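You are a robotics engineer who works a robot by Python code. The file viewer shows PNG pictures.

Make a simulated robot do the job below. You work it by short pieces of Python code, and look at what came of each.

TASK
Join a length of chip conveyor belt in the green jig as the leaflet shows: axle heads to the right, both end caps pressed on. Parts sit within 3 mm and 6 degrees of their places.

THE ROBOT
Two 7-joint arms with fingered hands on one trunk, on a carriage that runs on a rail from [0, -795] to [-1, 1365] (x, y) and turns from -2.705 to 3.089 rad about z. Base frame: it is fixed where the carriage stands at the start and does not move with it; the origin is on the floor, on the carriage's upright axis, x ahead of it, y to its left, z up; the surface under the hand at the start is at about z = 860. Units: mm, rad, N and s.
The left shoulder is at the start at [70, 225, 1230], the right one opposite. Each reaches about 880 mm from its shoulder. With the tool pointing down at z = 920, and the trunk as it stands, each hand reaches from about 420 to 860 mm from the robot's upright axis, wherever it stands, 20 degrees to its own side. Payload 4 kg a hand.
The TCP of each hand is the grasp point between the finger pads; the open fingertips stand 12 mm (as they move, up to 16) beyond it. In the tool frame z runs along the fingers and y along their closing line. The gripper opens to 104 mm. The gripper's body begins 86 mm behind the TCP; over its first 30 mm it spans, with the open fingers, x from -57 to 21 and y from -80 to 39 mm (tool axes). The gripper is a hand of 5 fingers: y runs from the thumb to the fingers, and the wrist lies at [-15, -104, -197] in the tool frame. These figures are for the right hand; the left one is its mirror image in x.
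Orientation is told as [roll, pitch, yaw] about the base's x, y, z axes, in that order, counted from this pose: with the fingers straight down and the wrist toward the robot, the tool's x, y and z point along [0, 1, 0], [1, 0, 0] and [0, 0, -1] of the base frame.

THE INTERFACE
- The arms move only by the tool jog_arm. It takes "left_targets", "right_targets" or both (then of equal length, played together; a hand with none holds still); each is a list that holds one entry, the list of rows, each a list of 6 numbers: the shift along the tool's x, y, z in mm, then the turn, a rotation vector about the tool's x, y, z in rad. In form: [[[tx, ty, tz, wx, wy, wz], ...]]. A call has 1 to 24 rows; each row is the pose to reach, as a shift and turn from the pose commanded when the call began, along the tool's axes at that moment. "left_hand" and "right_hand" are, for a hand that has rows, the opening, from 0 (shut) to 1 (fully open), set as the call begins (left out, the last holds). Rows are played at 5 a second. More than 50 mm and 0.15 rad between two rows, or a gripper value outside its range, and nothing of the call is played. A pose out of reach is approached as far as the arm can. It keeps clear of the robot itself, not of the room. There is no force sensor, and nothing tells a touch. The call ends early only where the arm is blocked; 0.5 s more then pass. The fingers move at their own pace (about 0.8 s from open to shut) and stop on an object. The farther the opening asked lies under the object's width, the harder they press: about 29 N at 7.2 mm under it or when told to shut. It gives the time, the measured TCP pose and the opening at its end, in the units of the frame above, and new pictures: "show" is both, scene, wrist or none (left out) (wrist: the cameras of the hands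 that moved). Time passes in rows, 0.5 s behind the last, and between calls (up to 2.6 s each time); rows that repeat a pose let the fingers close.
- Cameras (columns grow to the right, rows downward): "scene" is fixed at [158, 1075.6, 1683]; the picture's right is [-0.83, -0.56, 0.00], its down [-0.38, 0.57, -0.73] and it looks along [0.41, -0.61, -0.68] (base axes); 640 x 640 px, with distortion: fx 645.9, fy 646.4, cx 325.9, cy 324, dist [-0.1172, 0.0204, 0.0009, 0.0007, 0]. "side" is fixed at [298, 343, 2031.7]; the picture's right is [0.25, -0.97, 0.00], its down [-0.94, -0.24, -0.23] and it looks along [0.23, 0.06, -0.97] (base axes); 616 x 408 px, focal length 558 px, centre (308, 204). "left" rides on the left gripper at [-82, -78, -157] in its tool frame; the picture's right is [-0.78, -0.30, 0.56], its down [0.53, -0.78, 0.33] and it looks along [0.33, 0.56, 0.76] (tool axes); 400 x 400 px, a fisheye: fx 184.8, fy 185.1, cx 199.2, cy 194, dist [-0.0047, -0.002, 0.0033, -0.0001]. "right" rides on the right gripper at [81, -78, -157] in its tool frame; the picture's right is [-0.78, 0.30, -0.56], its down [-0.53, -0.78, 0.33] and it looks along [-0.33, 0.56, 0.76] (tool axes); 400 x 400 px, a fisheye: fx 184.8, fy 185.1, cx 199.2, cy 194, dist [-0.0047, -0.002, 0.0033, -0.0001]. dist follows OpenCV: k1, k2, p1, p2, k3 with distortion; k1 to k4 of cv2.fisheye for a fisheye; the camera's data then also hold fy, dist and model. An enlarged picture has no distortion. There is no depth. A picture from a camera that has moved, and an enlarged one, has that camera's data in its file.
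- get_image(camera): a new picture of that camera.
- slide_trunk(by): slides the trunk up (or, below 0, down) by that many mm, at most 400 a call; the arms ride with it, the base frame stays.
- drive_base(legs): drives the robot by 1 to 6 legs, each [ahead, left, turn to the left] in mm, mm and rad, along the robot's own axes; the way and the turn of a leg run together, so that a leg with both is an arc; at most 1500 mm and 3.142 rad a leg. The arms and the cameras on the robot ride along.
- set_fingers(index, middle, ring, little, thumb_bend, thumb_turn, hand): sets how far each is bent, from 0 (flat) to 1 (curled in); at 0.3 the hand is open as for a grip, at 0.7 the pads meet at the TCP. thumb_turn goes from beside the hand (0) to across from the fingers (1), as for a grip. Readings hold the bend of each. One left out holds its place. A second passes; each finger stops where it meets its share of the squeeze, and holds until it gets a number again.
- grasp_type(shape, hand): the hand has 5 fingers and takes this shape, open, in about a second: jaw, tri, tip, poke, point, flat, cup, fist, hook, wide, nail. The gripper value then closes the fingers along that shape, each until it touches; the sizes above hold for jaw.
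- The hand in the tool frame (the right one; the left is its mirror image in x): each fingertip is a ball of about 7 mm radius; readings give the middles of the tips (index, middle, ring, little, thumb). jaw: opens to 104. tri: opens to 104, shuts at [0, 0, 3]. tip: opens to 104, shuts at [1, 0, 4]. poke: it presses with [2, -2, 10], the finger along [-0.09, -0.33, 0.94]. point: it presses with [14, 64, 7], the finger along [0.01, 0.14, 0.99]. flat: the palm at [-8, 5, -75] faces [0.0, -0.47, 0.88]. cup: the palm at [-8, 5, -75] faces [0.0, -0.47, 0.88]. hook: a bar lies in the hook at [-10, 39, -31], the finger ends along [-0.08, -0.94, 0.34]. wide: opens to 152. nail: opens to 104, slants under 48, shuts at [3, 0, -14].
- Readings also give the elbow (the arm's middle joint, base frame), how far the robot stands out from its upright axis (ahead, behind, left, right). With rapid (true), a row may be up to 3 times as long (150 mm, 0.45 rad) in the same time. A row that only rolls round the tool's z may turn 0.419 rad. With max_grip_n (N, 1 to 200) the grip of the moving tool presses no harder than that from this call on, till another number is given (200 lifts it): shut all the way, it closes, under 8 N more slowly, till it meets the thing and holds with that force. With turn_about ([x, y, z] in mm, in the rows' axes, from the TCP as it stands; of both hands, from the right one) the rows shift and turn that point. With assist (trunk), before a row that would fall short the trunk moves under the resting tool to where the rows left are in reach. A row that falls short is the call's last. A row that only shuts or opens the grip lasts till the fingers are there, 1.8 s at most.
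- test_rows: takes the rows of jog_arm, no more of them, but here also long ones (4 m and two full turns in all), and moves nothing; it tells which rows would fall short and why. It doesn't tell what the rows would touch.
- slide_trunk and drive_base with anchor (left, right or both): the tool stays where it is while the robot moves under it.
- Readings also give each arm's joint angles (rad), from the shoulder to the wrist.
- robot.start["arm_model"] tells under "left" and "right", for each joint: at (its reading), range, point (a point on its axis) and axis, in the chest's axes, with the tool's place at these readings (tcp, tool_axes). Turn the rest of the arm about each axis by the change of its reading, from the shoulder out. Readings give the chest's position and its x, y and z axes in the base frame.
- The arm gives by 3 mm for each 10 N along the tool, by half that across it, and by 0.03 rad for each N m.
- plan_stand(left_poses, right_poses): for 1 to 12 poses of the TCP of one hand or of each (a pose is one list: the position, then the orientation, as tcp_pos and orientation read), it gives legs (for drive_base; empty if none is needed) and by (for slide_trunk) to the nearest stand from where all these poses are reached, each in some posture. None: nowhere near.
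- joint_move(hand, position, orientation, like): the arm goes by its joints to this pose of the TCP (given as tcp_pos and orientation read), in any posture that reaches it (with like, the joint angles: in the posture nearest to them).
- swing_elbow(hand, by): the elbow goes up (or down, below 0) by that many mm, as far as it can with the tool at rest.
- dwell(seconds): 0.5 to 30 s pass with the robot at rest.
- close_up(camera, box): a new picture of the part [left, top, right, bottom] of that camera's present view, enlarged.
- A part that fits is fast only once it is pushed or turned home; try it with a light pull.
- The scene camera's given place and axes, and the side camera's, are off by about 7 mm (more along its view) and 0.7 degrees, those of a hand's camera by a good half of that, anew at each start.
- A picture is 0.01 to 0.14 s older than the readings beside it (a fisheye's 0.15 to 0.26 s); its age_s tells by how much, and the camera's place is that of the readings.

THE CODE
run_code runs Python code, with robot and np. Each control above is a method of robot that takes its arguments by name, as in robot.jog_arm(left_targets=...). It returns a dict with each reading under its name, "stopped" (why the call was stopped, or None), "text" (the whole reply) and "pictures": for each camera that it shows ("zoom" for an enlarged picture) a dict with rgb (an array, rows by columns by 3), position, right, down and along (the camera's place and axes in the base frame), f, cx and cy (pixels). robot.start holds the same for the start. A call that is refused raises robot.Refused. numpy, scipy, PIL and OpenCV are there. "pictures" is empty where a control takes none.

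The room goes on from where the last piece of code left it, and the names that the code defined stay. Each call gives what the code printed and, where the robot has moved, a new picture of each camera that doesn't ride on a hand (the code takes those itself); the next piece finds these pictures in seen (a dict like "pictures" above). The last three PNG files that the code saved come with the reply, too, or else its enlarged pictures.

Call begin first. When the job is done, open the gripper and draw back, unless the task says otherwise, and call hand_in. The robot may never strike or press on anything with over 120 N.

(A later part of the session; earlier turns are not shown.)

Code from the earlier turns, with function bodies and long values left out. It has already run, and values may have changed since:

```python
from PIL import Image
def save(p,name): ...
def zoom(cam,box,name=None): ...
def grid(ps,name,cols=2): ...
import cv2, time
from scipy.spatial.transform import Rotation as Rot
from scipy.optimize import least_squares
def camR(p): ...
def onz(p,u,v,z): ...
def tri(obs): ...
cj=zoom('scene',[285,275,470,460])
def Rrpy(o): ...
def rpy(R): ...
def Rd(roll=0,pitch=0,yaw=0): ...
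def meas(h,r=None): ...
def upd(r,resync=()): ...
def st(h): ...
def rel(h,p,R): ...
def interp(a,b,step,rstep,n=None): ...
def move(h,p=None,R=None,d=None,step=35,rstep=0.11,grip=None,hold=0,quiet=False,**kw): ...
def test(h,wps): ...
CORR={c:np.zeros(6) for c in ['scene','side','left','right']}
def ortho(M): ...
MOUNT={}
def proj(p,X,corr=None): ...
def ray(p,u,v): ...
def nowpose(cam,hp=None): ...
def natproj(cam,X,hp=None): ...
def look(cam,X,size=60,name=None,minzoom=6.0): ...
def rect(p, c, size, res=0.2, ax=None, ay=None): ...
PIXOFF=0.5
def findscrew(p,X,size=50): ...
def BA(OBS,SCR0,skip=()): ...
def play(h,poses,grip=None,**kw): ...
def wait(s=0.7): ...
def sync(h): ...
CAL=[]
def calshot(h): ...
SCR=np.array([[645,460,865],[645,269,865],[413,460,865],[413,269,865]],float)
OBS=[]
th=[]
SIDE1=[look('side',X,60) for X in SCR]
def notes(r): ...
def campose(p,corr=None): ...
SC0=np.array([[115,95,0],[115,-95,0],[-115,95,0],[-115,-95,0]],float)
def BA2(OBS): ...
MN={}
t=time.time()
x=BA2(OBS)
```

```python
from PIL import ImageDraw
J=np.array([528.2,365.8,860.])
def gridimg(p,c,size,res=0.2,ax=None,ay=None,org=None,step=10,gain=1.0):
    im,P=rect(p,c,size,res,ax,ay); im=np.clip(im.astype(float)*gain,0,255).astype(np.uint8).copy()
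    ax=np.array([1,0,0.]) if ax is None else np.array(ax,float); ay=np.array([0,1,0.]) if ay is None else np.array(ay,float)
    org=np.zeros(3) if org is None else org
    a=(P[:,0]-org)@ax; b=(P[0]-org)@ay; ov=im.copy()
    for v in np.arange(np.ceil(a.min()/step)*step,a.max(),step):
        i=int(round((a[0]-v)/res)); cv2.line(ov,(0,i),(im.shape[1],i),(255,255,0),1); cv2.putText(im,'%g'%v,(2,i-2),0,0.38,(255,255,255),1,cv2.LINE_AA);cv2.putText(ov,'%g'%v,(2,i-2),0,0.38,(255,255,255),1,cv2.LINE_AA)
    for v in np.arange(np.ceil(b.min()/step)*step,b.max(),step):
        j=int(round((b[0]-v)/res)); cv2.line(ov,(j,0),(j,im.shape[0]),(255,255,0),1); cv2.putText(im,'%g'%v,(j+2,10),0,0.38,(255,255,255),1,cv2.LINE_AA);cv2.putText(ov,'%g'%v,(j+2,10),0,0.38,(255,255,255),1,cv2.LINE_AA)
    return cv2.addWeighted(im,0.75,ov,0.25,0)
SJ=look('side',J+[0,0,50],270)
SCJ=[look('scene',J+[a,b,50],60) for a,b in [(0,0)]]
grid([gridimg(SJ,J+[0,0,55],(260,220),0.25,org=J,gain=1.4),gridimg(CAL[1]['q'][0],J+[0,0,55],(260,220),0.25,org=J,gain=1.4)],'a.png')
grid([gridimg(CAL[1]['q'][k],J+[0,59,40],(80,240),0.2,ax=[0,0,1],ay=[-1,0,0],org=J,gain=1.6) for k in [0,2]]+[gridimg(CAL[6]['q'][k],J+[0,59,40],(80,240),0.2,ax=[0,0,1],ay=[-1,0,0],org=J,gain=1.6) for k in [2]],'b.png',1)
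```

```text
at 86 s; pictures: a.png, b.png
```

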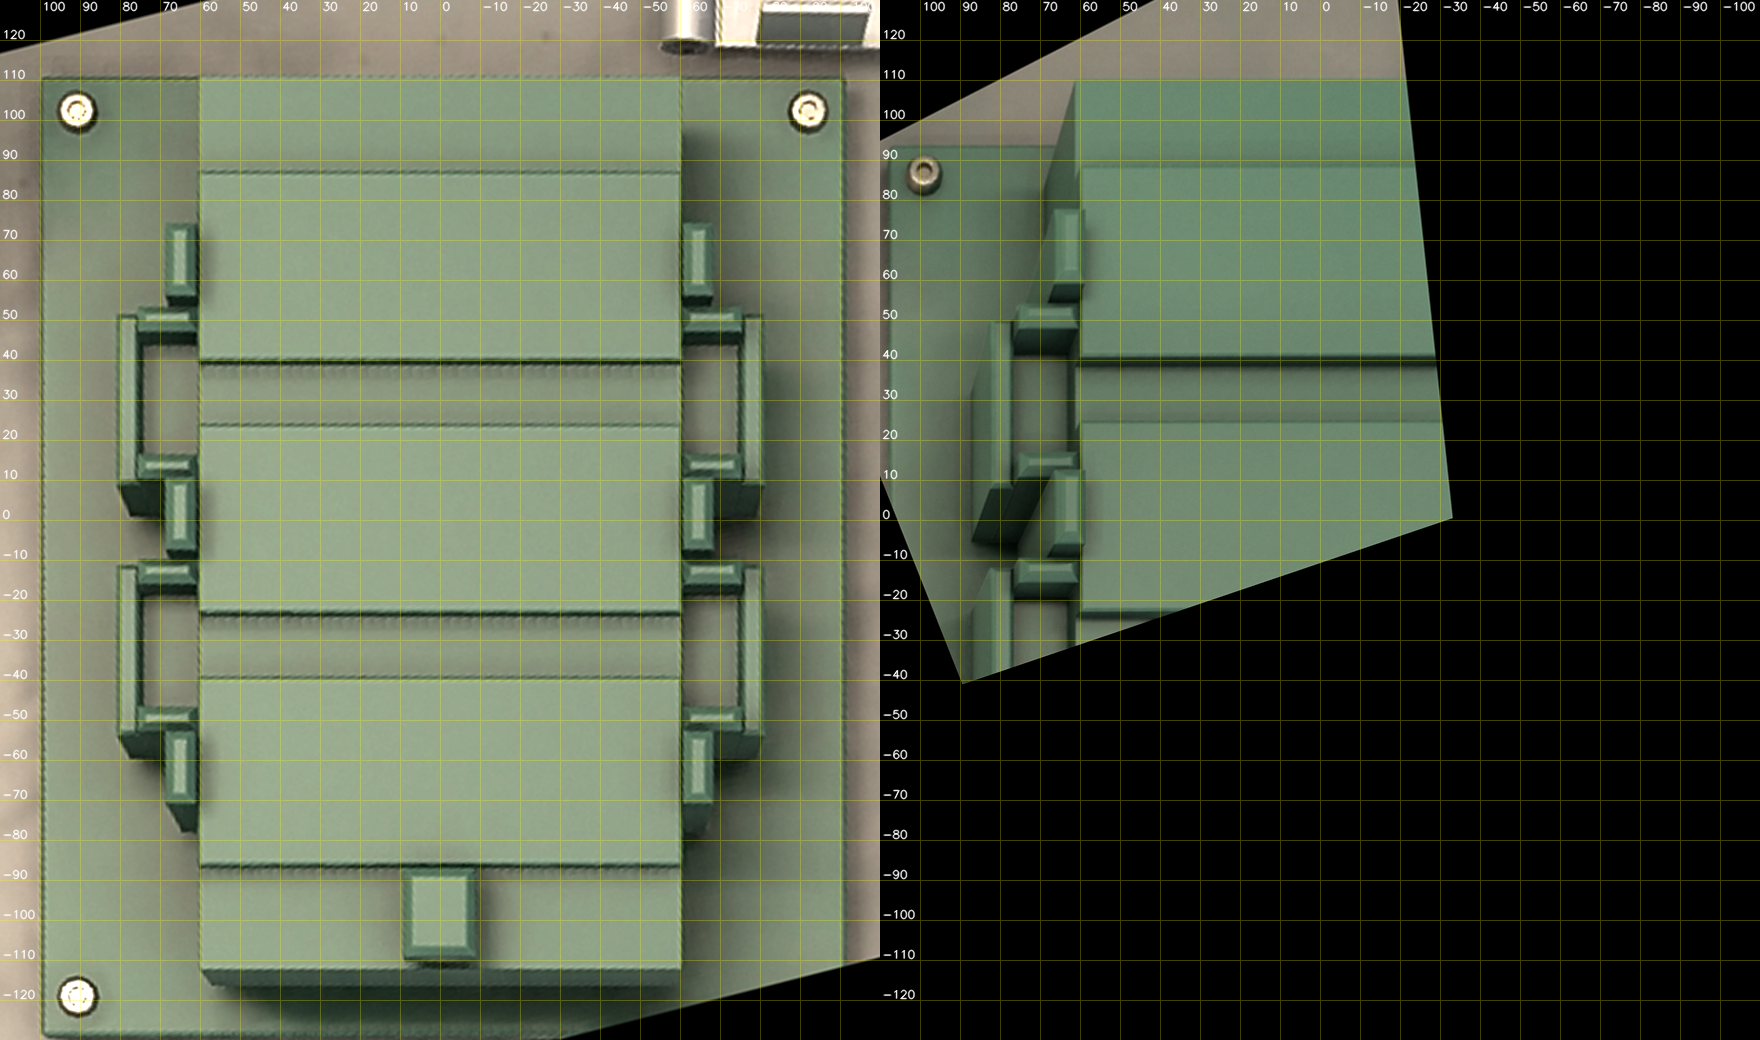

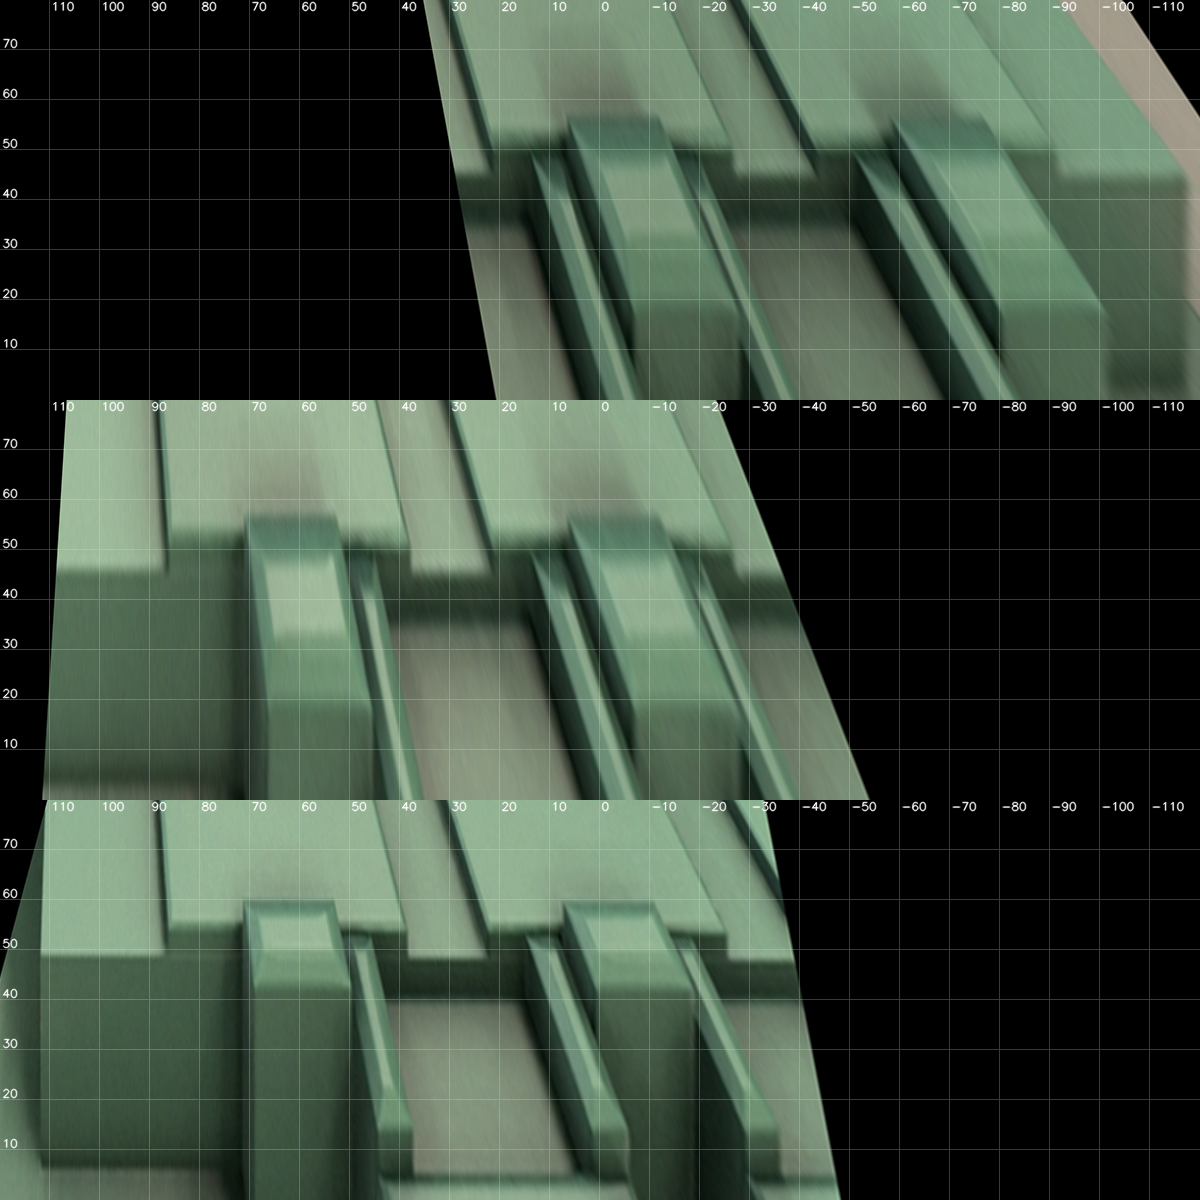

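```python
grid([gridimg(CAL[6]['q'][k],J+[0,60.2,40],(60,240),0.2,ax=[0,0,1],ay=[1,0,0],org=J,gain=1.6,step=5) for k in [2]]+[gridimg(CAL[13]['q'][k],J+[0,-60.2,40],(60,240),0.2,ax=[0,0,1],ay=[1,0,0],org=J,gain=1.6,step=5) for k in [1,3]],'b.png',1)
SP=look('side',[690,150,870],260)
Image.fromarray(gridimg(SP,[690,140,868],(280,400),0.3,gain=1.1)).save('a.png')
move('right',[620,-40,1020],Rd(0,0,10)); wait(1)
PV=[[look('right',X,140) for X in [[710,280,870],[760,160,870],[740,10,870],[630,80,880]]]]
move('right',[640,100,1030],Rd(0,0,30)); wait(1)
PV+=[[look('right',X,140) for X in [[710,280,870],[760,160,870],[740,10,870],[630,80,880]]]]
grid(PV[0]+PV[1],'c.png',4)
```

```text
right pos [ 621.9  -37.5 1018.4] rpy [ 0.11  0.11 10.2 ] err [ 1.9  2.5 -1.6] [0.09 0.13 0.2 ] gap 103.6
right pos [ 640.3  101.  1028.8] rpy [-0.11  0.29 30.02] err [ 0.3  1.  -1.2] [-0.24  0.19  0.02] gap 103.6
at 92 s; pictures: scene, side, b.png, a.png, c.png
```

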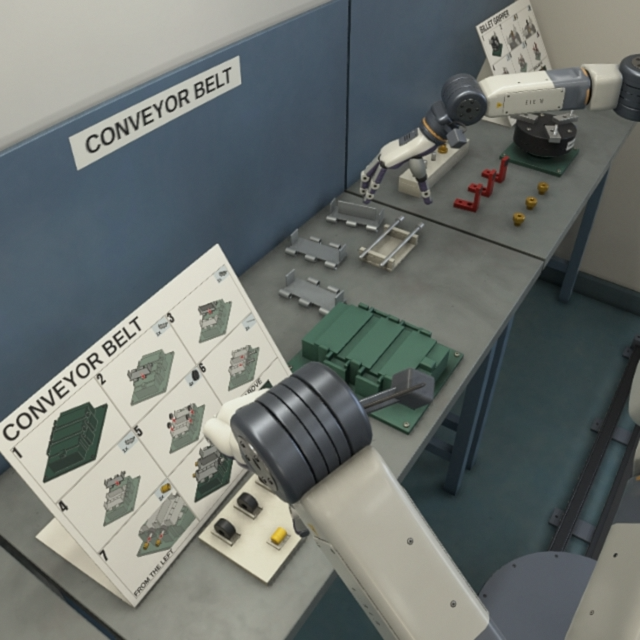

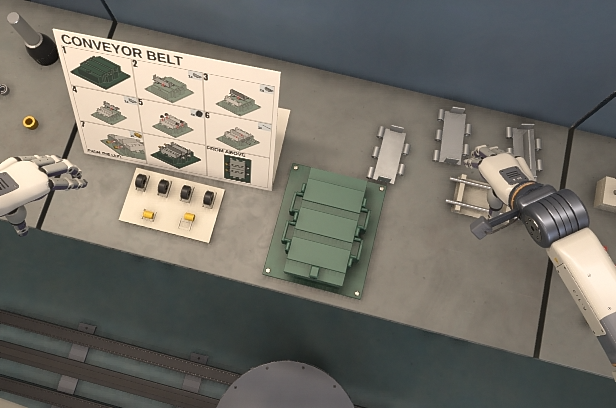

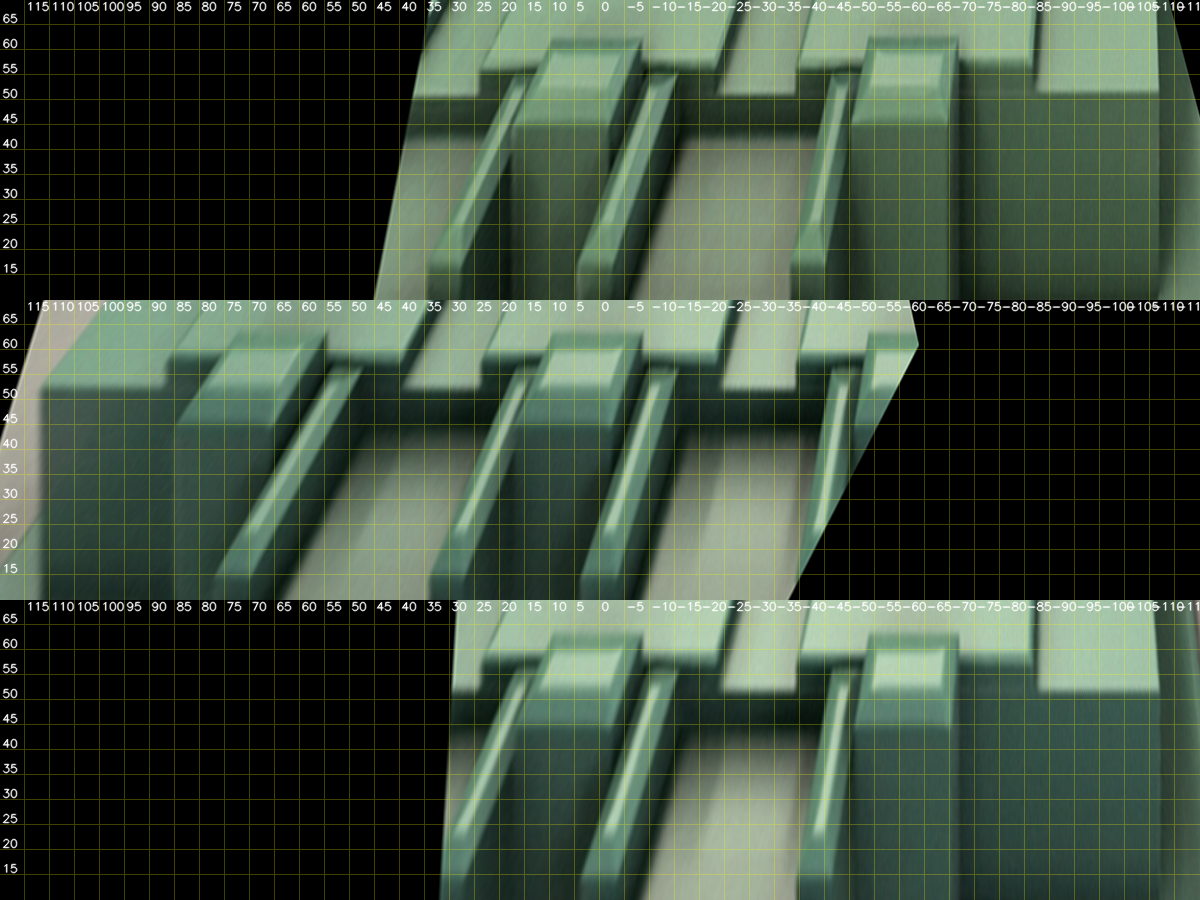

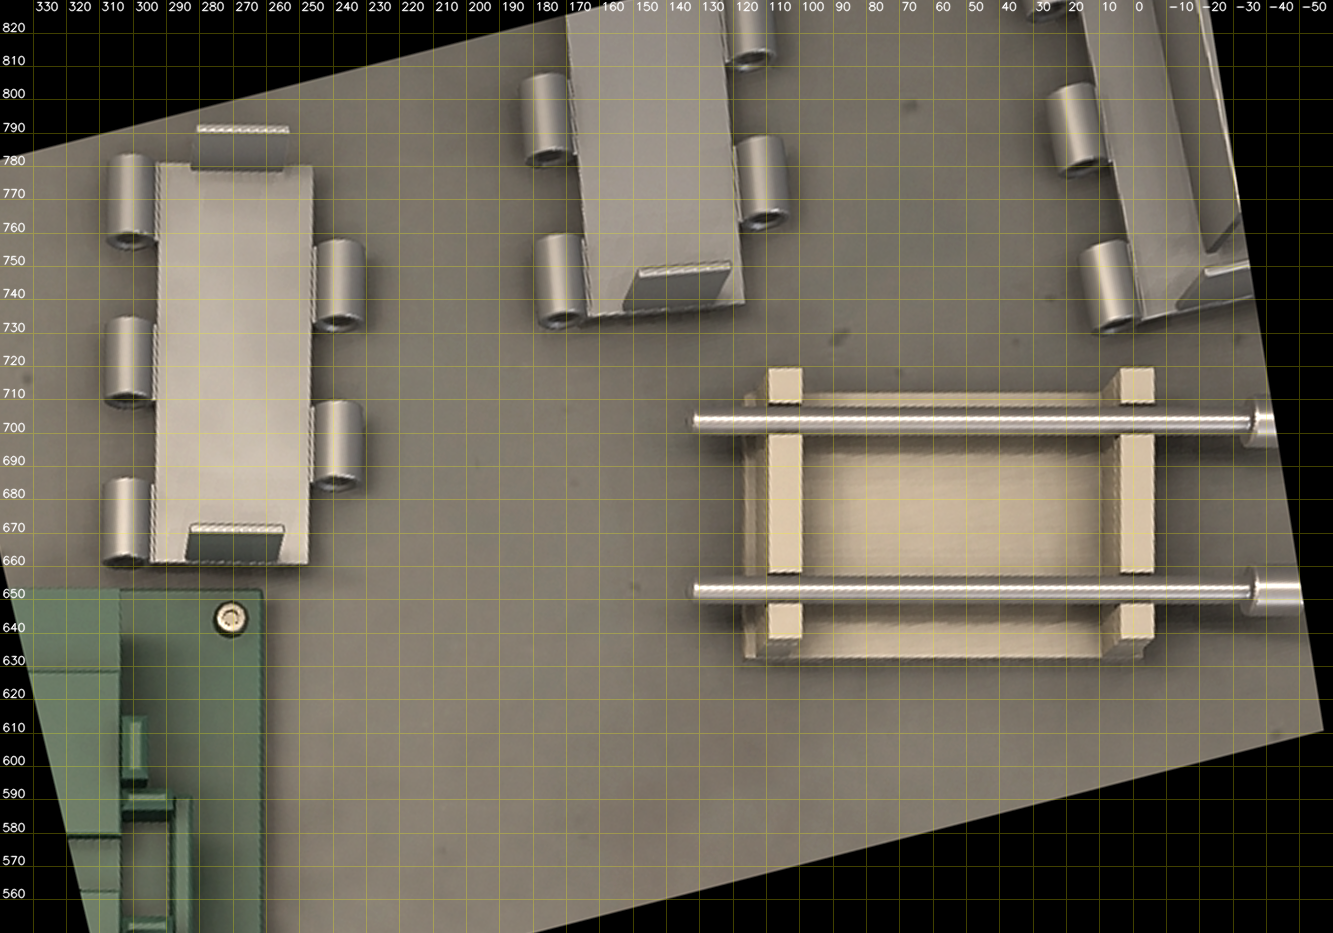

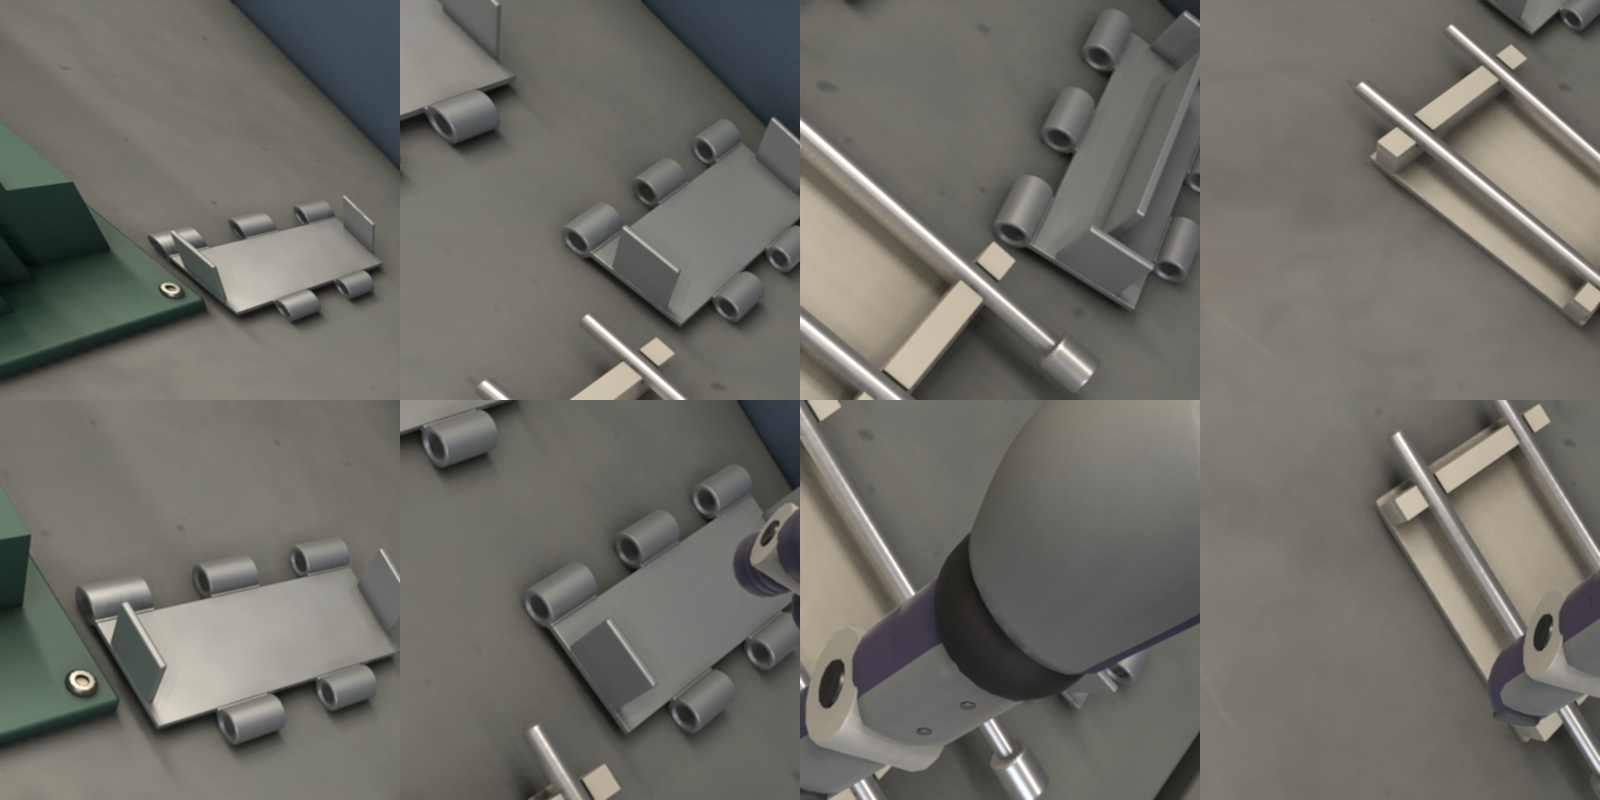

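```python
from scipy import ndimage as ndi
# shapes: ('b',centre,half) ; ('c',centre,(r,halflen,rin)) axis along local y
def shape_pts(sh,camloc,ns):
    k=sh[0];c=np.array(sh[1],float);d=np.array(sh[2],float);P=[];T=[]
    if k=='b':
        for a in range(3):
            b,e=(a+1)%3,(a+2)%3; n=ns[a]
            if n==0: continue
            t=(np.arange(n)+.5)/n*2-1
            for s1 in(-1,1):
                for s2 in(-1,1):
                    q=np.tile(c,(n,1));q[:,a]+=t*d[a];q[:,b]+=s1*d[b];q[:,e]+=s2*d[e];P.append(q);T.append(np.tile(np.eye(3)[a],(n,1)))
    else:
        r,hl,ri=d
        for rad,n in((r,ns[0]),(ri,ns[2])):
            if n==0: continue
            a=np.arange(n)/n*2*np.pi
            for s in(-1,1):
                P.append(c+np.c_[rad*np.cos(a),np.full(n,s*hl),rad*np.sin(a)]);T.append(np.c_[-np.sin(a),0*a,np.cos(a)])
        v=camloc-c;D=np.hypot(v[0],v[2]);a0=np.arctan2(v[2],v[0]);da=np.arccos(min(1,r/D));n=ns[1];t=(np.arange(n)+.5)/n*2-1
        for a in(a0+da,a0-da):
            P.append(c+np.c_[np.full(n,r*np.cos(a)),t*hl,np.full(n,r*np.sin(a))]);T.append(np.tile([0,1.,0],(n,1)))
    return np.vstack(P),np.vstack(T)
def nsamp(sh,ds):
    d=sh[2]
    if sh[0]=='b': return [int(2*x/ds) if x>2 else 0 for x in d]
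    return [int(2*np.pi*d[0]/ds),max(1,int(2*d[1]/ds)),int(2*np.pi*d[2]/ds)]
def inside(shs,Q,m=0.15):
    o=np.zeros(Q.shape[:-1],bool)
    for sh in shs:
        q=Q-np.array(sh[1],float);d=sh[2]
        if sh[0]=='b': o|=(np.abs(q)<np.array(d)-m).all(-1)
        else:
            r=np.hypot(q[...,0],q[...,2]); o|=(np.abs(q[...,1])<d[1]-m)&(r<d[0]-m)&((r>d[2]+m)|(d[2]==0))
    return o
STEPS=np.r_[np.arange(0.4,10,0.5),np.arange(10,130,1.2)]
def model_pts(shs,pose,p,NS):
    t,R=pose;o=campose(p)[0];cl=R.T@(o-t)
    PT=[shape_pts(s,cl,n) for s,n in zip(shs,NS)]
    return np.vstack([a for a,b in PT])@R.T+t,np.vstack([b for a,b in PT])@R.T
def visible(P,p,occ):
    o=campose(p)[0];d=o-P;d/=np.linalg.norm(d,axis=1)[:,None];v=np.ones(len(P),bool)
    uv=proj(p,P);H,W=p['rgb'].shape[:2];v&=(uv[:,0]>4)&(uv[:,0]<W-4)&(uv[:,1]>4)&(uv[:,1]<H-4)
    for shs,(t,R) in occ:
        i=np.where(v)[0]
        Q=((P[i]-t)@R)[:,None]+(d[i]@R)[:,None]*STEPS[None,:,None]
        v[i]&=~inside(shs,Q).any(1)
    if p.get('mask') is not None:
        i=np.where(v)[0]; v[i]&=p['mask'][uv[i,1].astype(int),uv[i,0].astype(int)]
    return v
def search(p,P,T,rng,thr=3.0):
    if '_g' not in p: p['_g']=cv2.GaussianBlur(np.asarray(p['rgb']).astype(np.float32),(0,0),0.8)
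    uv=proj(p,P);tt=proj(p,P+T*0.5)-uv;tl=np.linalg.norm(tt,axis=1);tt/=tl[:,None]+1e-9;nn=np.c_[-tt[:,1],tt[:,0]]
    o,Rc=campose(p);sc=p['f']/((P-o)@Rc[:,2]);Rp=max(2.5,rng*np.median(sc));s=np.arange(-int(Rp*2)-2,int(Rp*2)+3)*0.5
    pr=0
    for w in(-1.5,0,1.5):
        q=(uv[:,None]+nn[:,None]*s[None,:,None]+tt[:,None]*w-PIXOFF).astype(np.float32)
        pr=pr+cv2.remap(p['_g'],q[...,0],q[...,1],cv2.INTER_LINEAR,borderMode=cv2.BORDER_REPLICATE)/3
    g=np.linalg.norm(pr[:,2:]-pr[:,:-2],axis=2)/np.sqrt(3);s=s[1:-1]
    pk=np.zeros_like(g,bool);pk[:,1:-1]=(g[:,1:-1]>=g[:,2:])&(g[:,1:-1]>g[:,:-2])
    sc2=np.where(pk,np.minimum(g,25)**0.7*np.exp(-0.5*(s/(Rp*0.7))**2),0);j=sc2.argmax(1).clip(1,len(s)-2);i=np.arange(len(P))
    a,b,c=g[i,j-1],g[i,j],g[i,j+1];off=s[j]+0.5*np.clip(0.5*(a-c)/(a-2*b+c-1e-9),-.5,.5)
    w=np.where((sc2.max(1)>0)&(b>thr*0.6)&(tl>0.1*sc),np.minimum(b/10,1)**.5,0)
    return uv+nn*off[:,None],nn,w/sc
def fit(model,x0,sig,pics,occ=(),rngs=(3,2,1.2,0.8,0.8),ds=2.0,setup=None,verbose=True):
    # model(x)->list of (shapes,(t,R)); sig prior sigma (0: fixed)
    x0=np.array(x0,float);sig=np.array(sig,float);fr=sig>0;x=x0.copy()
    NS=[[nsamp(s,ds) for s in shs] for shs,_ in model(x)]
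    def allp(m,p):
        r=[model_pts(shs,po,p,n) for (shs,po),n in zip(m,NS)];return np.vstack([a for a,b in r]),np.vstack([b for a,b in r])
    for it,rng in enumerate(rngs):
        if setup: setup(x)
        m=model(x);D=[]
        for p in pics:
            P,T=allp(m,p);v=visible(P,p,list(m)+list(occ))
            if v.sum()<3: continue
            D.append((p,v)+search(p,P[v],T[v],rng))
        def res(z):
            y=x.copy();y[fr]=z
            if setup: setup(y)
            m=model(y);r=[((proj(p,allp(m,p)[0][v])-q)*nn).sum(1)*w for p,v,q,nn,w in D]
            r=np.concatenate(r);fs=rng*0.25;r=np.sign(r)*np.sqrt(np.log1p((r/fs)**2))
            return np.r_[r*0.5,(z-x0[fr])/sig[fr]]
        s=least_squares(res,x[fr],x_scale=sig[fr],max_nfev=6,diff_step=None);x[fr]=s.x
    if setup: setup(x)
    m=model(x);rr=np.concatenate([(((proj(p,allp(m,p)[0][v])-q)*nn).sum(1)*w)[w>0] for p,v,q,nn,w in D])
    sd=np.zeros(len(x));sd[fr]=np.sqrt(np.diag(np.linalg.inv(s.jac.T@s.jac)))
    if verbose: print('fit n',len(rr),'of',sum(v.sum() for _,v,*_ in D),'med',round(float(np.median(np.abs(rr))),3),'x',x,'sd',sd)
    return x
def overlay(p,m,occ=(),up=2,col=(255,0,0),ds=1.0,gain=1.2):
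    im=cv2.resize(np.clip(np.asarray(p['rgb'])*gain,0,255).astype(np.uint8),None,fx=up,fy=up,interpolation=cv2.INTER_CUBIC)
    for shs,po in m:
        P,T=model_pts(shs,po,p,[nsamp(s,ds) for s in shs]);v=visible(P,p,list(m)+list(occ))
        for u in proj(p,P[v])*up-0.5: cv2.circle(im,(int(u[0]*8),int(u[1]*8)),5,col,-1,cv2.LINE_AA,3)
    return im
def pose6(x,Rb=np.eye(3)): return np.array(x[:3],float),Rot.from_rotvec(np.radians(x[3:6])).as_matrix()@Rb
PD=np.array([60,23.2,1.25,7.3,11.5,4.6,14,1.25,28,31.5])
def plate(d=None,cleat=False):
    L,W,th,r,kl,ri,tw,tt,H,pi=PD if d is None else d
    s=[('b',(0,0,0),(W,L,th))]
    for sg in(-1,1): s.append(('b',(0,sg*(L-tt),H/2),(tw,tt,H/2)))
    for y in(-(L-kl),0,(L-kl)): s.append(('c',(pi,y,0),(r,kl,ri)))
    for y in(-(L-kl)/2,(L-kl)/2): s.append(('c',(-pi,y,0),(r,kl,ri)))
    if cleat: s.append(('b',(0,0,CL[2]/2),(CL[0],CL[1],CL[2]/2)))
    return s
CL=[1.5,48,32]
RZ=lambda a: Rot.from_euler('z',a,degrees=True).as_matrix()
PS=[look('side',X,60) for X in [[720,270,870],[795,150,870]]]
mod=lambda x:[(plate(x[6:]),pose6(x,RZ(90)))]
pics=[PS[0],PV[0][0],PV[1][0]]
x=fit(mod,np.r_[721,270,867.3,0,0,-1,PD],np.r_[3,3,2,1,1,3,np.ones(10)*0.7],pics,rngs=(4,3,2,1.2,.8,.8))
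grid([overlay(p,mod(x)) for p in pics],'a.png',2)
```

```text
fit n 2150 of 2371 med 0.264 x [721.05 269.7  868.12  -0.38  -0.17  -0.8   59.5   22.99   0.02   7.22  11.05   5.48  13.98   0.82  28.05  31.35] sd [0.04 0.02 0.06 0.1  0.07 0.03 0.05 0.03 0.05 0.04 0.04 0.1  0.05 0.04 0.14 0.04]
at 92 s; pictures: none, as the robot has not moved
```

View /workdir/runs/start0/a.png

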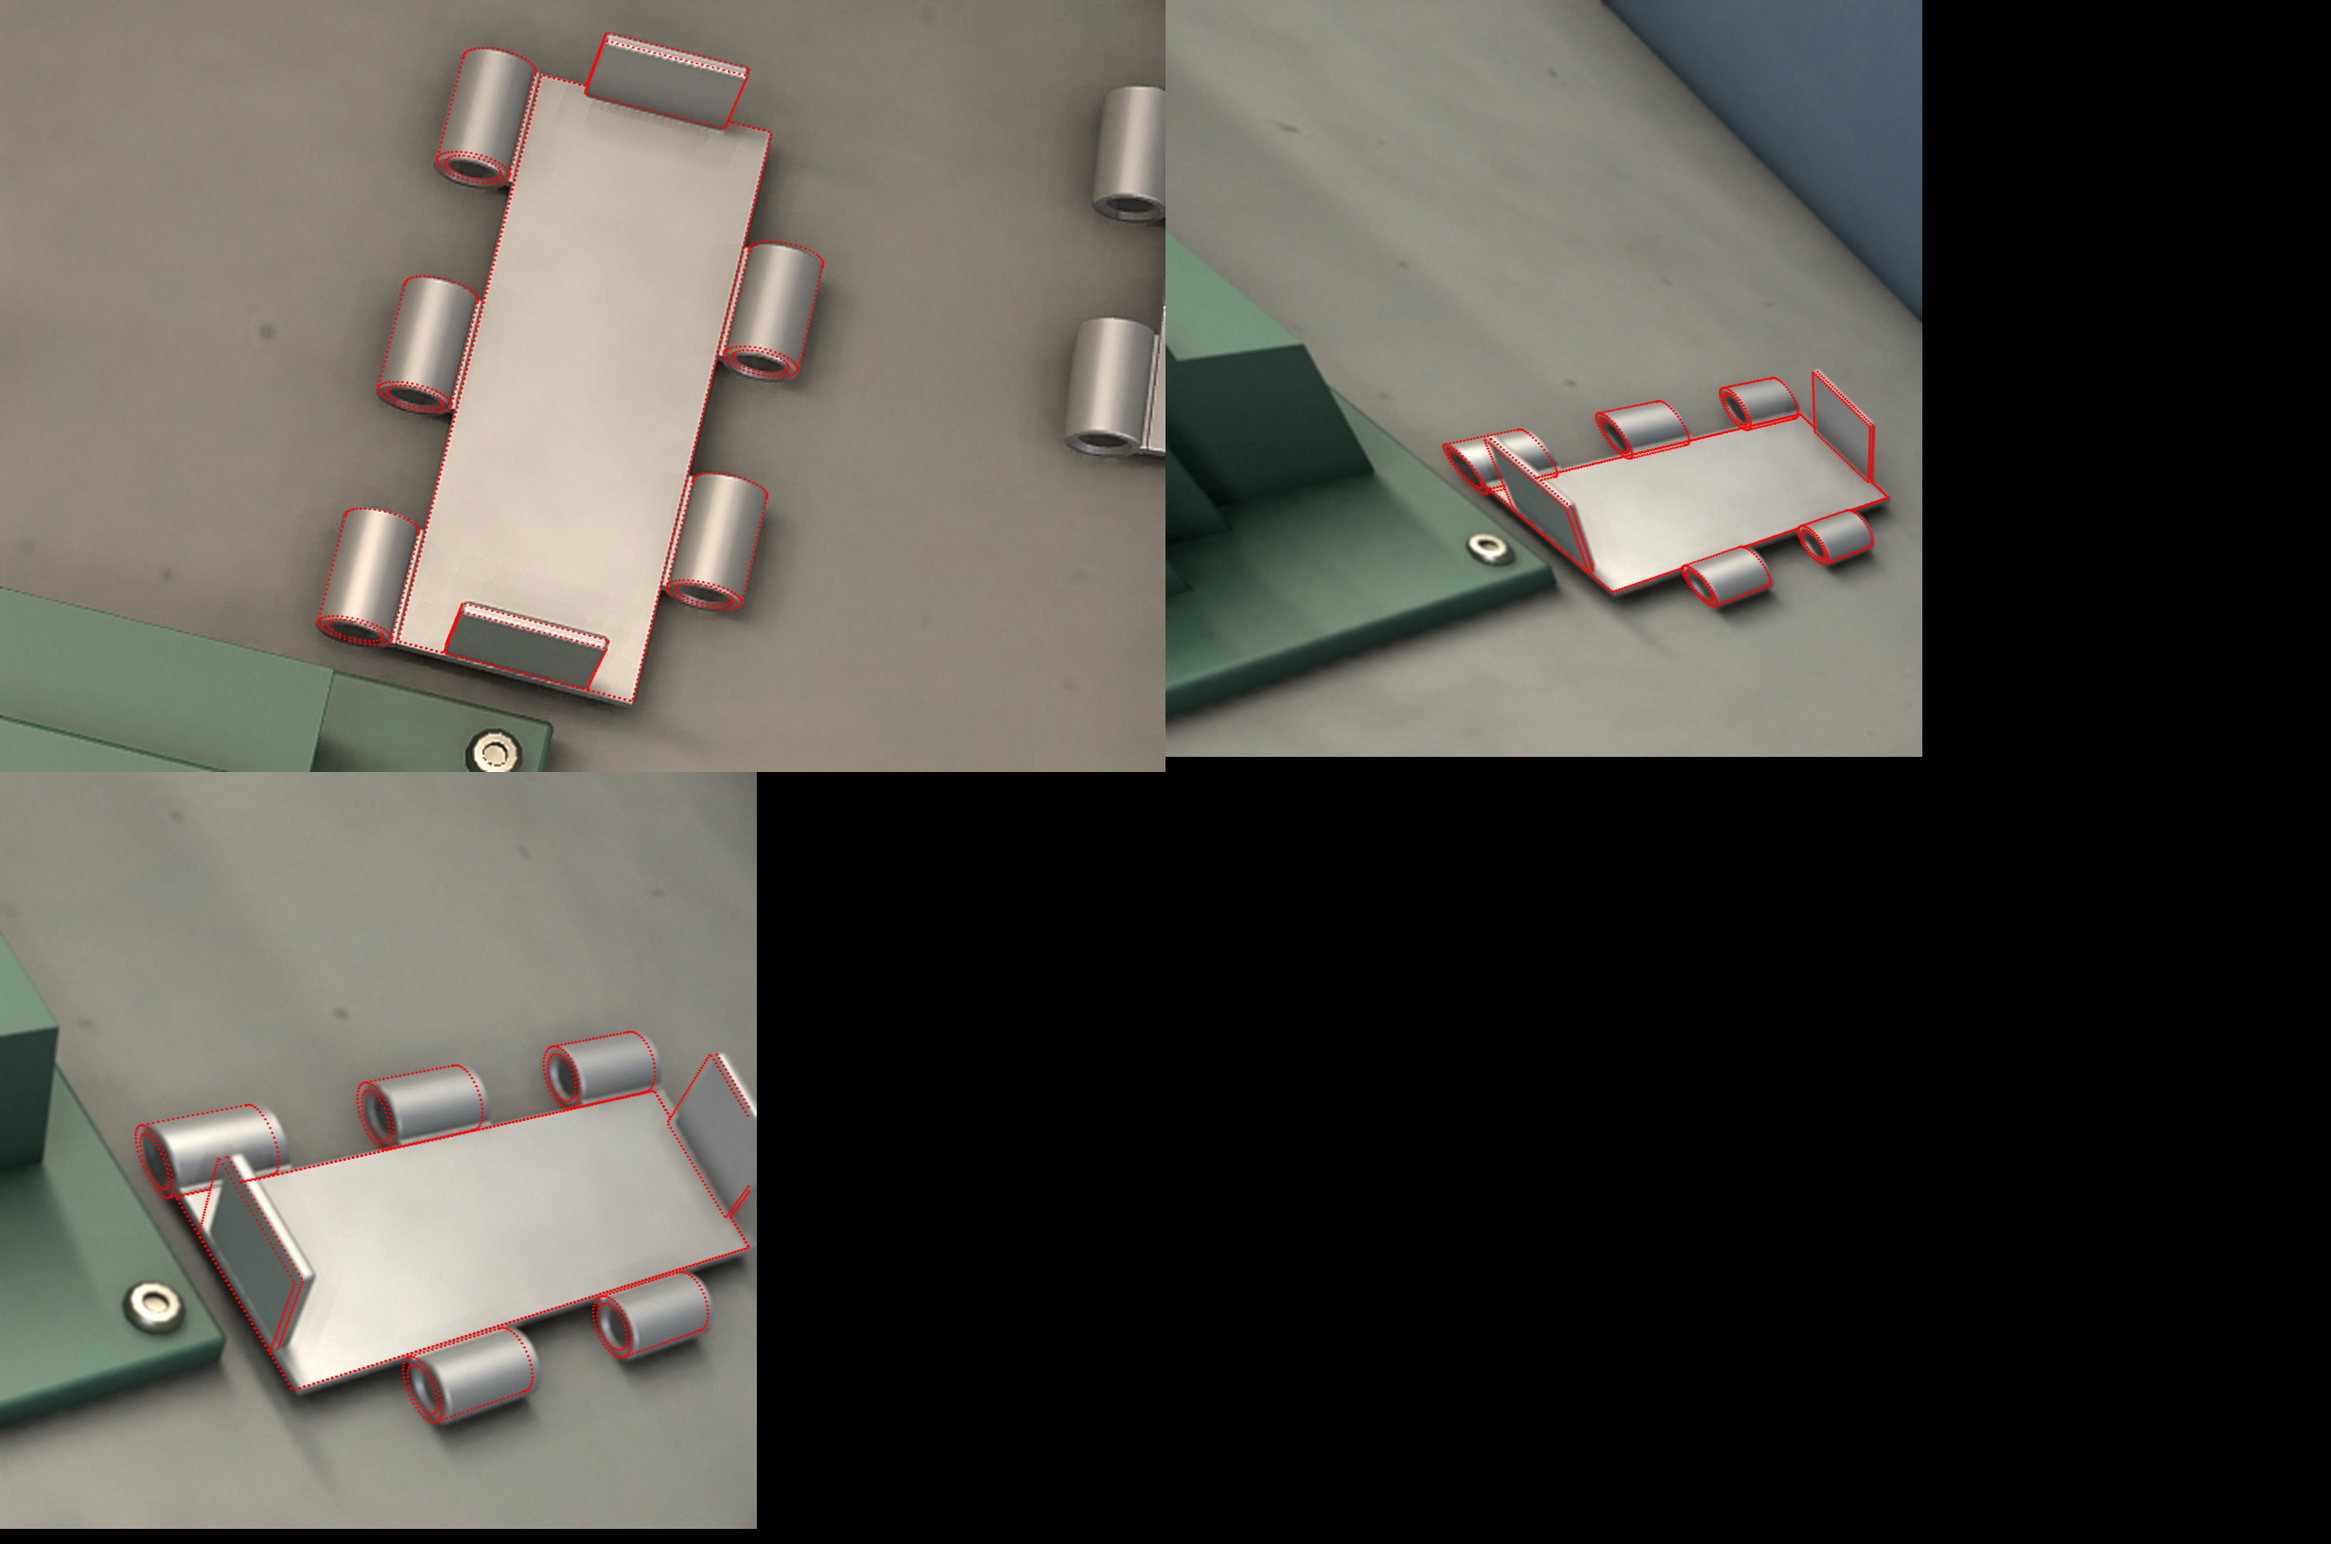

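```python
JD=np.array([124,104,10,111.5,60.2,51.5,23.3,57.5,63])
def jig(d=None):
    bx,by,bz,X,Y,Z,bw,Zb,pi=JD if d is None else d
    s=[('b',(0,0,bz/2),(bx,by,bz/2)),('b',(0,0,Z/2),(X,Y,Z/2))]
    for k in(-1,0,1): s.append(('b',(k*pi,0,Zb/2+15),(bw,Y+0.01,Zb/2-15)))
    return s
def jigocc():
    s=[('b',(-98.5,0,55),(12,9.5,8))]
    for sg in(-1,1):
        for k in(-1,0,1): s.append(('b',(k*63,sg*64.5,35),(9.5,4.5,28)))
        for k in(-1,1):
            s.append(('b',(k*31.5,sg*70,25),(21,11,17.5)))
            s.append(('b',(k*31.5,sg*78.5,28),(21.5,3,21)))
            for e in(-1,1): s.append(('b',(k*31.5+e*18,sg*68.5,35),(3.3,8,22)))
    return s
I3=np.eye(3)
pics=[SJ]+[p for gi in [0,2,3,5,8,9,10,13,14] for p in CAL[gi]['q'][::1]]
mod=lambda x:[(jig(x[6:]),pose6(x))]
t=time.time()
x=fit(mod,np.r_[J,0,0,0,JD],np.r_[.5,.5,0,.2,.2,.2,np.ones(9)],pics,occ=[(jigocc(),(J,I3))],rngs=(2,1.2,.8,.6),ds=4);print(time.time()-t)
JD=x[6:].copy()
grid([overlay(p,mod(x),occ=[(jigocc(),(J,I3))],up=1.3) for p in pics[1:36:6]],'a.png',3)
```

```text
fit n 7836 of 8135 med 0.112 x [528.01 365.83 860.    -0.01  -0.09   0.07 124.41 104.08  10.93 111.7   60.03  53.24  23.07  58.07  62.96] sd [0.02 0.01 0.   0.01 0.02 0.01 0.03 0.02 0.05 0.02 0.01 0.06 0.01 0.04 0.01]
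26.820456981658936
at 92 s; pictures: a.png
```

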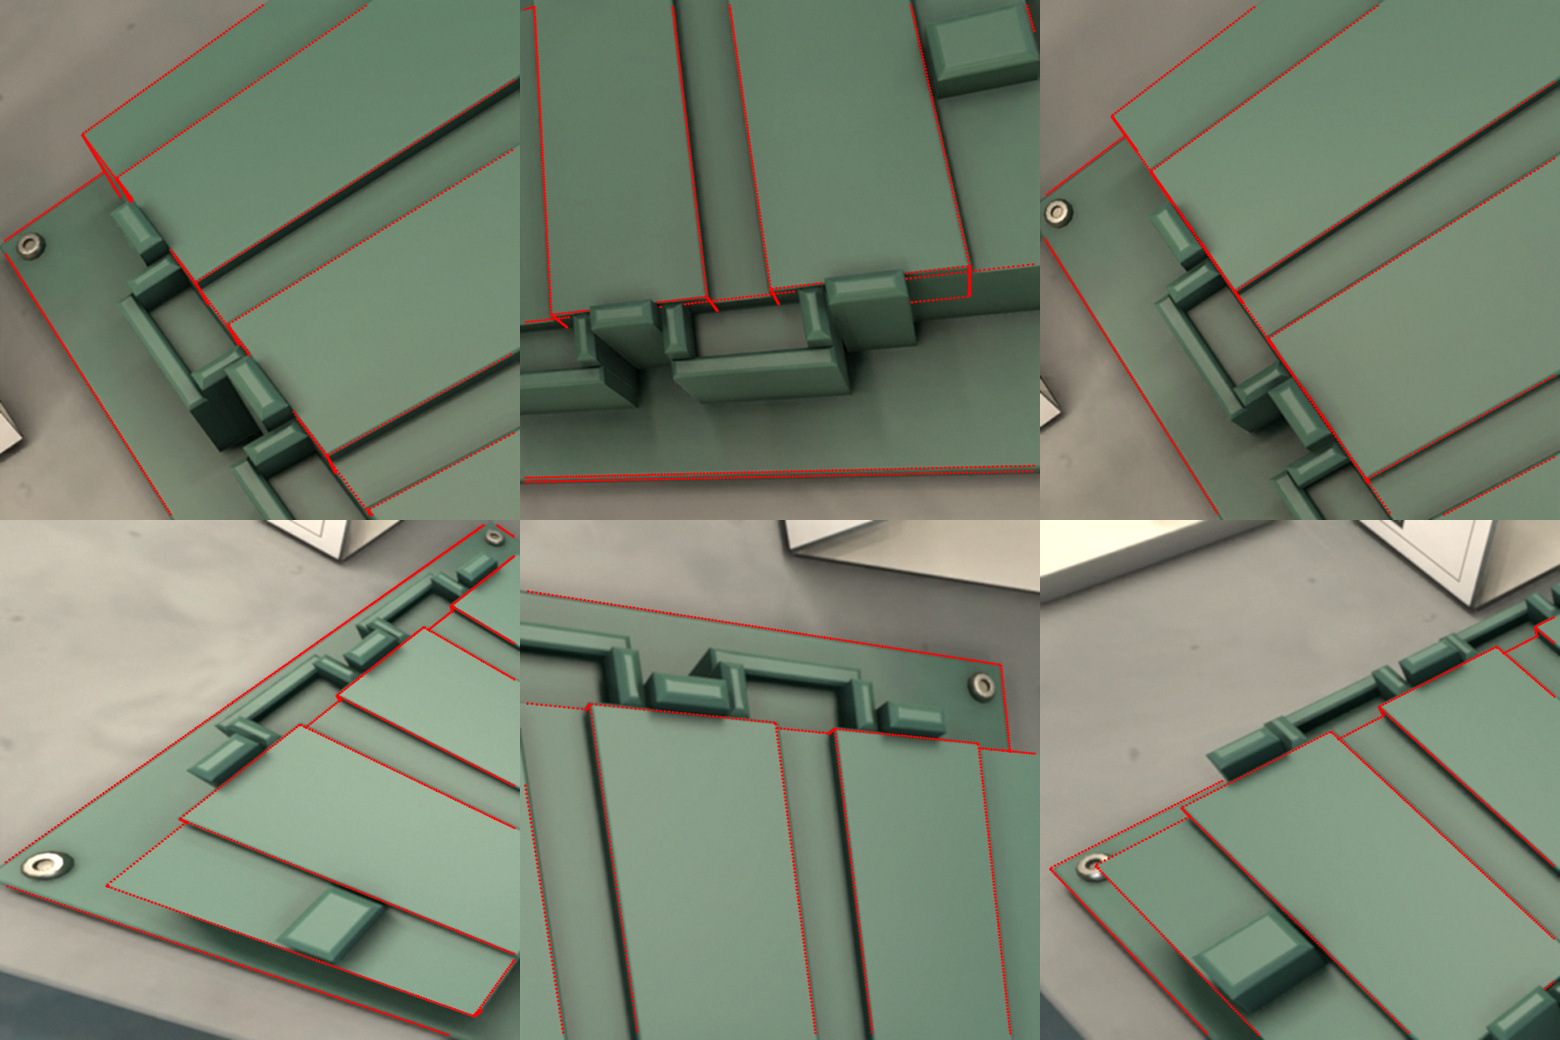

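```python
J=np.array([528.0,365.8,860.]); JD[2]=10.5
def jig(d=None):
    bx,by,bz,X,Y,Z,bw,Zb,pi=JD if d is None else d
    s=[('b',(0,0,bz/2),(bx,by,bz/2)),('b',(0,0,Z/2),(X,Y,Z/2))]
    for k in(-1,0,1): s.append(('b',(k*pi,0,Zb-3),(bw,Y-0.3,3)))
    return s
JOCC=[(jigocc(),(J,I3))]; JM=[(jig(),(J,I3))]
move('right',[430,60,1120],Rd(0,0,0)); wait(1)
# initial scene correction from the screws seen at the start
cj['cam']='scene'
ob=[(SC0[0],(18,317)),(SC0[2],(418,515)),(SC0[3],(591,273))]
s=least_squares(lambda c:np.r_[np.concatenate([proj(cj,J+[0,0,13]+a,c*[1,1,1,.01,.01,.01])-u for a,u in ob]),c/[7,7,7,1,1,1]],np.zeros(6));CORR['scene']=s.x*[1,1,1,.01,.01,.01];print(s.x,s.fun)
Q4=[[60,45,45],[60,-45,45],[-60,45,45],[-60,-45,45]]
SCJ=[look('scene',J+q,60) for q in Q4]; SDJ=[look('side',J+q,60) for q in Q4]
P0=np.array([[721,270,867.3],[795,147,867.3],[792,-10,867.3]])
PSd=[look('side',X+[0,0,8],60) for X in P0]; PSc=[look('scene',X+[0,0,8],60) for X in P0]
sc6=np.r_[1,1,1,np.radians([1,1,1])]
def setup(x): CORR['scene']=x[:6]*sc6
x=fit(lambda x:JM,CORR['scene']/sc6,[5,5,8,.5,.5,.5],SCJ+[cj],occ=JOCC,setup=setup,ds=3,rngs=(4,2.5,1.5,.8,.6))
def setup(x): CORR['side']=x[:6]*sc6
x=fit(lambda x:JM,CORR['side']/sc6,[1,1,2,.05,.05,.1],SDJ,occ=JOCC,setup=setup,ds=3,rngs=(1.5,.8,.6))
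PD=np.array([59.7,23.0,1.2,7.3,11.2,4.5,14,1.2,29,31.5])
PX=[]
for k,yaw in enumerate([-0.8,4.5,9]):
    mod=lambda x:[(plate(cleat=k==2),pose6(x,RZ(90)))]
    x=fit(mod,np.r_[P0[k],0,0,yaw],[5,5,0,0,0,4],[PSd[k]],rngs=(6,4,3,2,1))
    x=fit(mod,x,[5,5,3,1,1,4],[PSd[k],PSc[k]],rngs=(3,2,1,.8)); PX.append(x)
grid([overlay(p,[(plate(cleat=k==2),pose6(PX[k],RZ(90)))],up=1) for k in range(3) for p in (PSd[k],PSc[k])][::2]+[overlay(PSc[k],[(plate(cleat=k==2),pose6(PX[k],RZ(90)))],up=1) for k in range(3)],'a.png',3)
```

```text
right pos [ 431.    60.  1117.9] rpy [0.23 0.17 0.57] err [ 1.   0.  -2.1] [0.23 0.17 0.57] gap 103.6
[-2.83 -6.61 -3.71  0.86  0.32  0.25] [-0.26  0.17 -0.25 -0.37  0.51  0.17 -0.4  -0.94 -0.53  0.86  0.32  0.25]
fit n 2179 of 2509 med 0.123 x [-0.95 -4.88  4.33  0.55  0.13  0.18] sd [0.48 0.52 0.19 0.03 0.02 0.01]
fit n 1403 of 1452 med 0.105 x [-1.99 -3.46  5.87  0.   -0.    0.04] sd [0.62 0.5  0.18 0.03 0.03 0.02]
fit n 756 of 770 med 0.155 x [720.96 269.58 867.3    0.     0.    -0.76] sd [0.05 0.03 0.   0.   0.   0.04]
fit n 1210 of 1390 med 0.156 x [720.85 269.56 867.18  -0.16  -0.11  -0.76] sd [0.05 0.03 0.07 0.11 0.07 0.03]
fit n 724 of 739 med 0.211 x [796.91 144.3  867.3    0.     0.     4.89] sd [0.05 0.03 0.   0.   0.   0.05]
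fit n 1248 of 1357 med 0.231 x [796.95 144.12 866.47  -0.16  -0.27   4.9 ] sd [0.05 0.04 0.08 0.11 0.07 0.04]
fit n 832 of 881 med 0.213 x [797.72 -14.32 867.3    0.     0.    11.91] sd [0.05 0.03 0.   0.   0.   0.05]
fit n 1304 of 1494 med 0.259 x [798.15 -14.78 865.79   0.39  -0.41  12.12] sd [0.06 0.05 0.1  0.1  0.1  0.05]
at 95 s; pictures: scene, side, a.png
```

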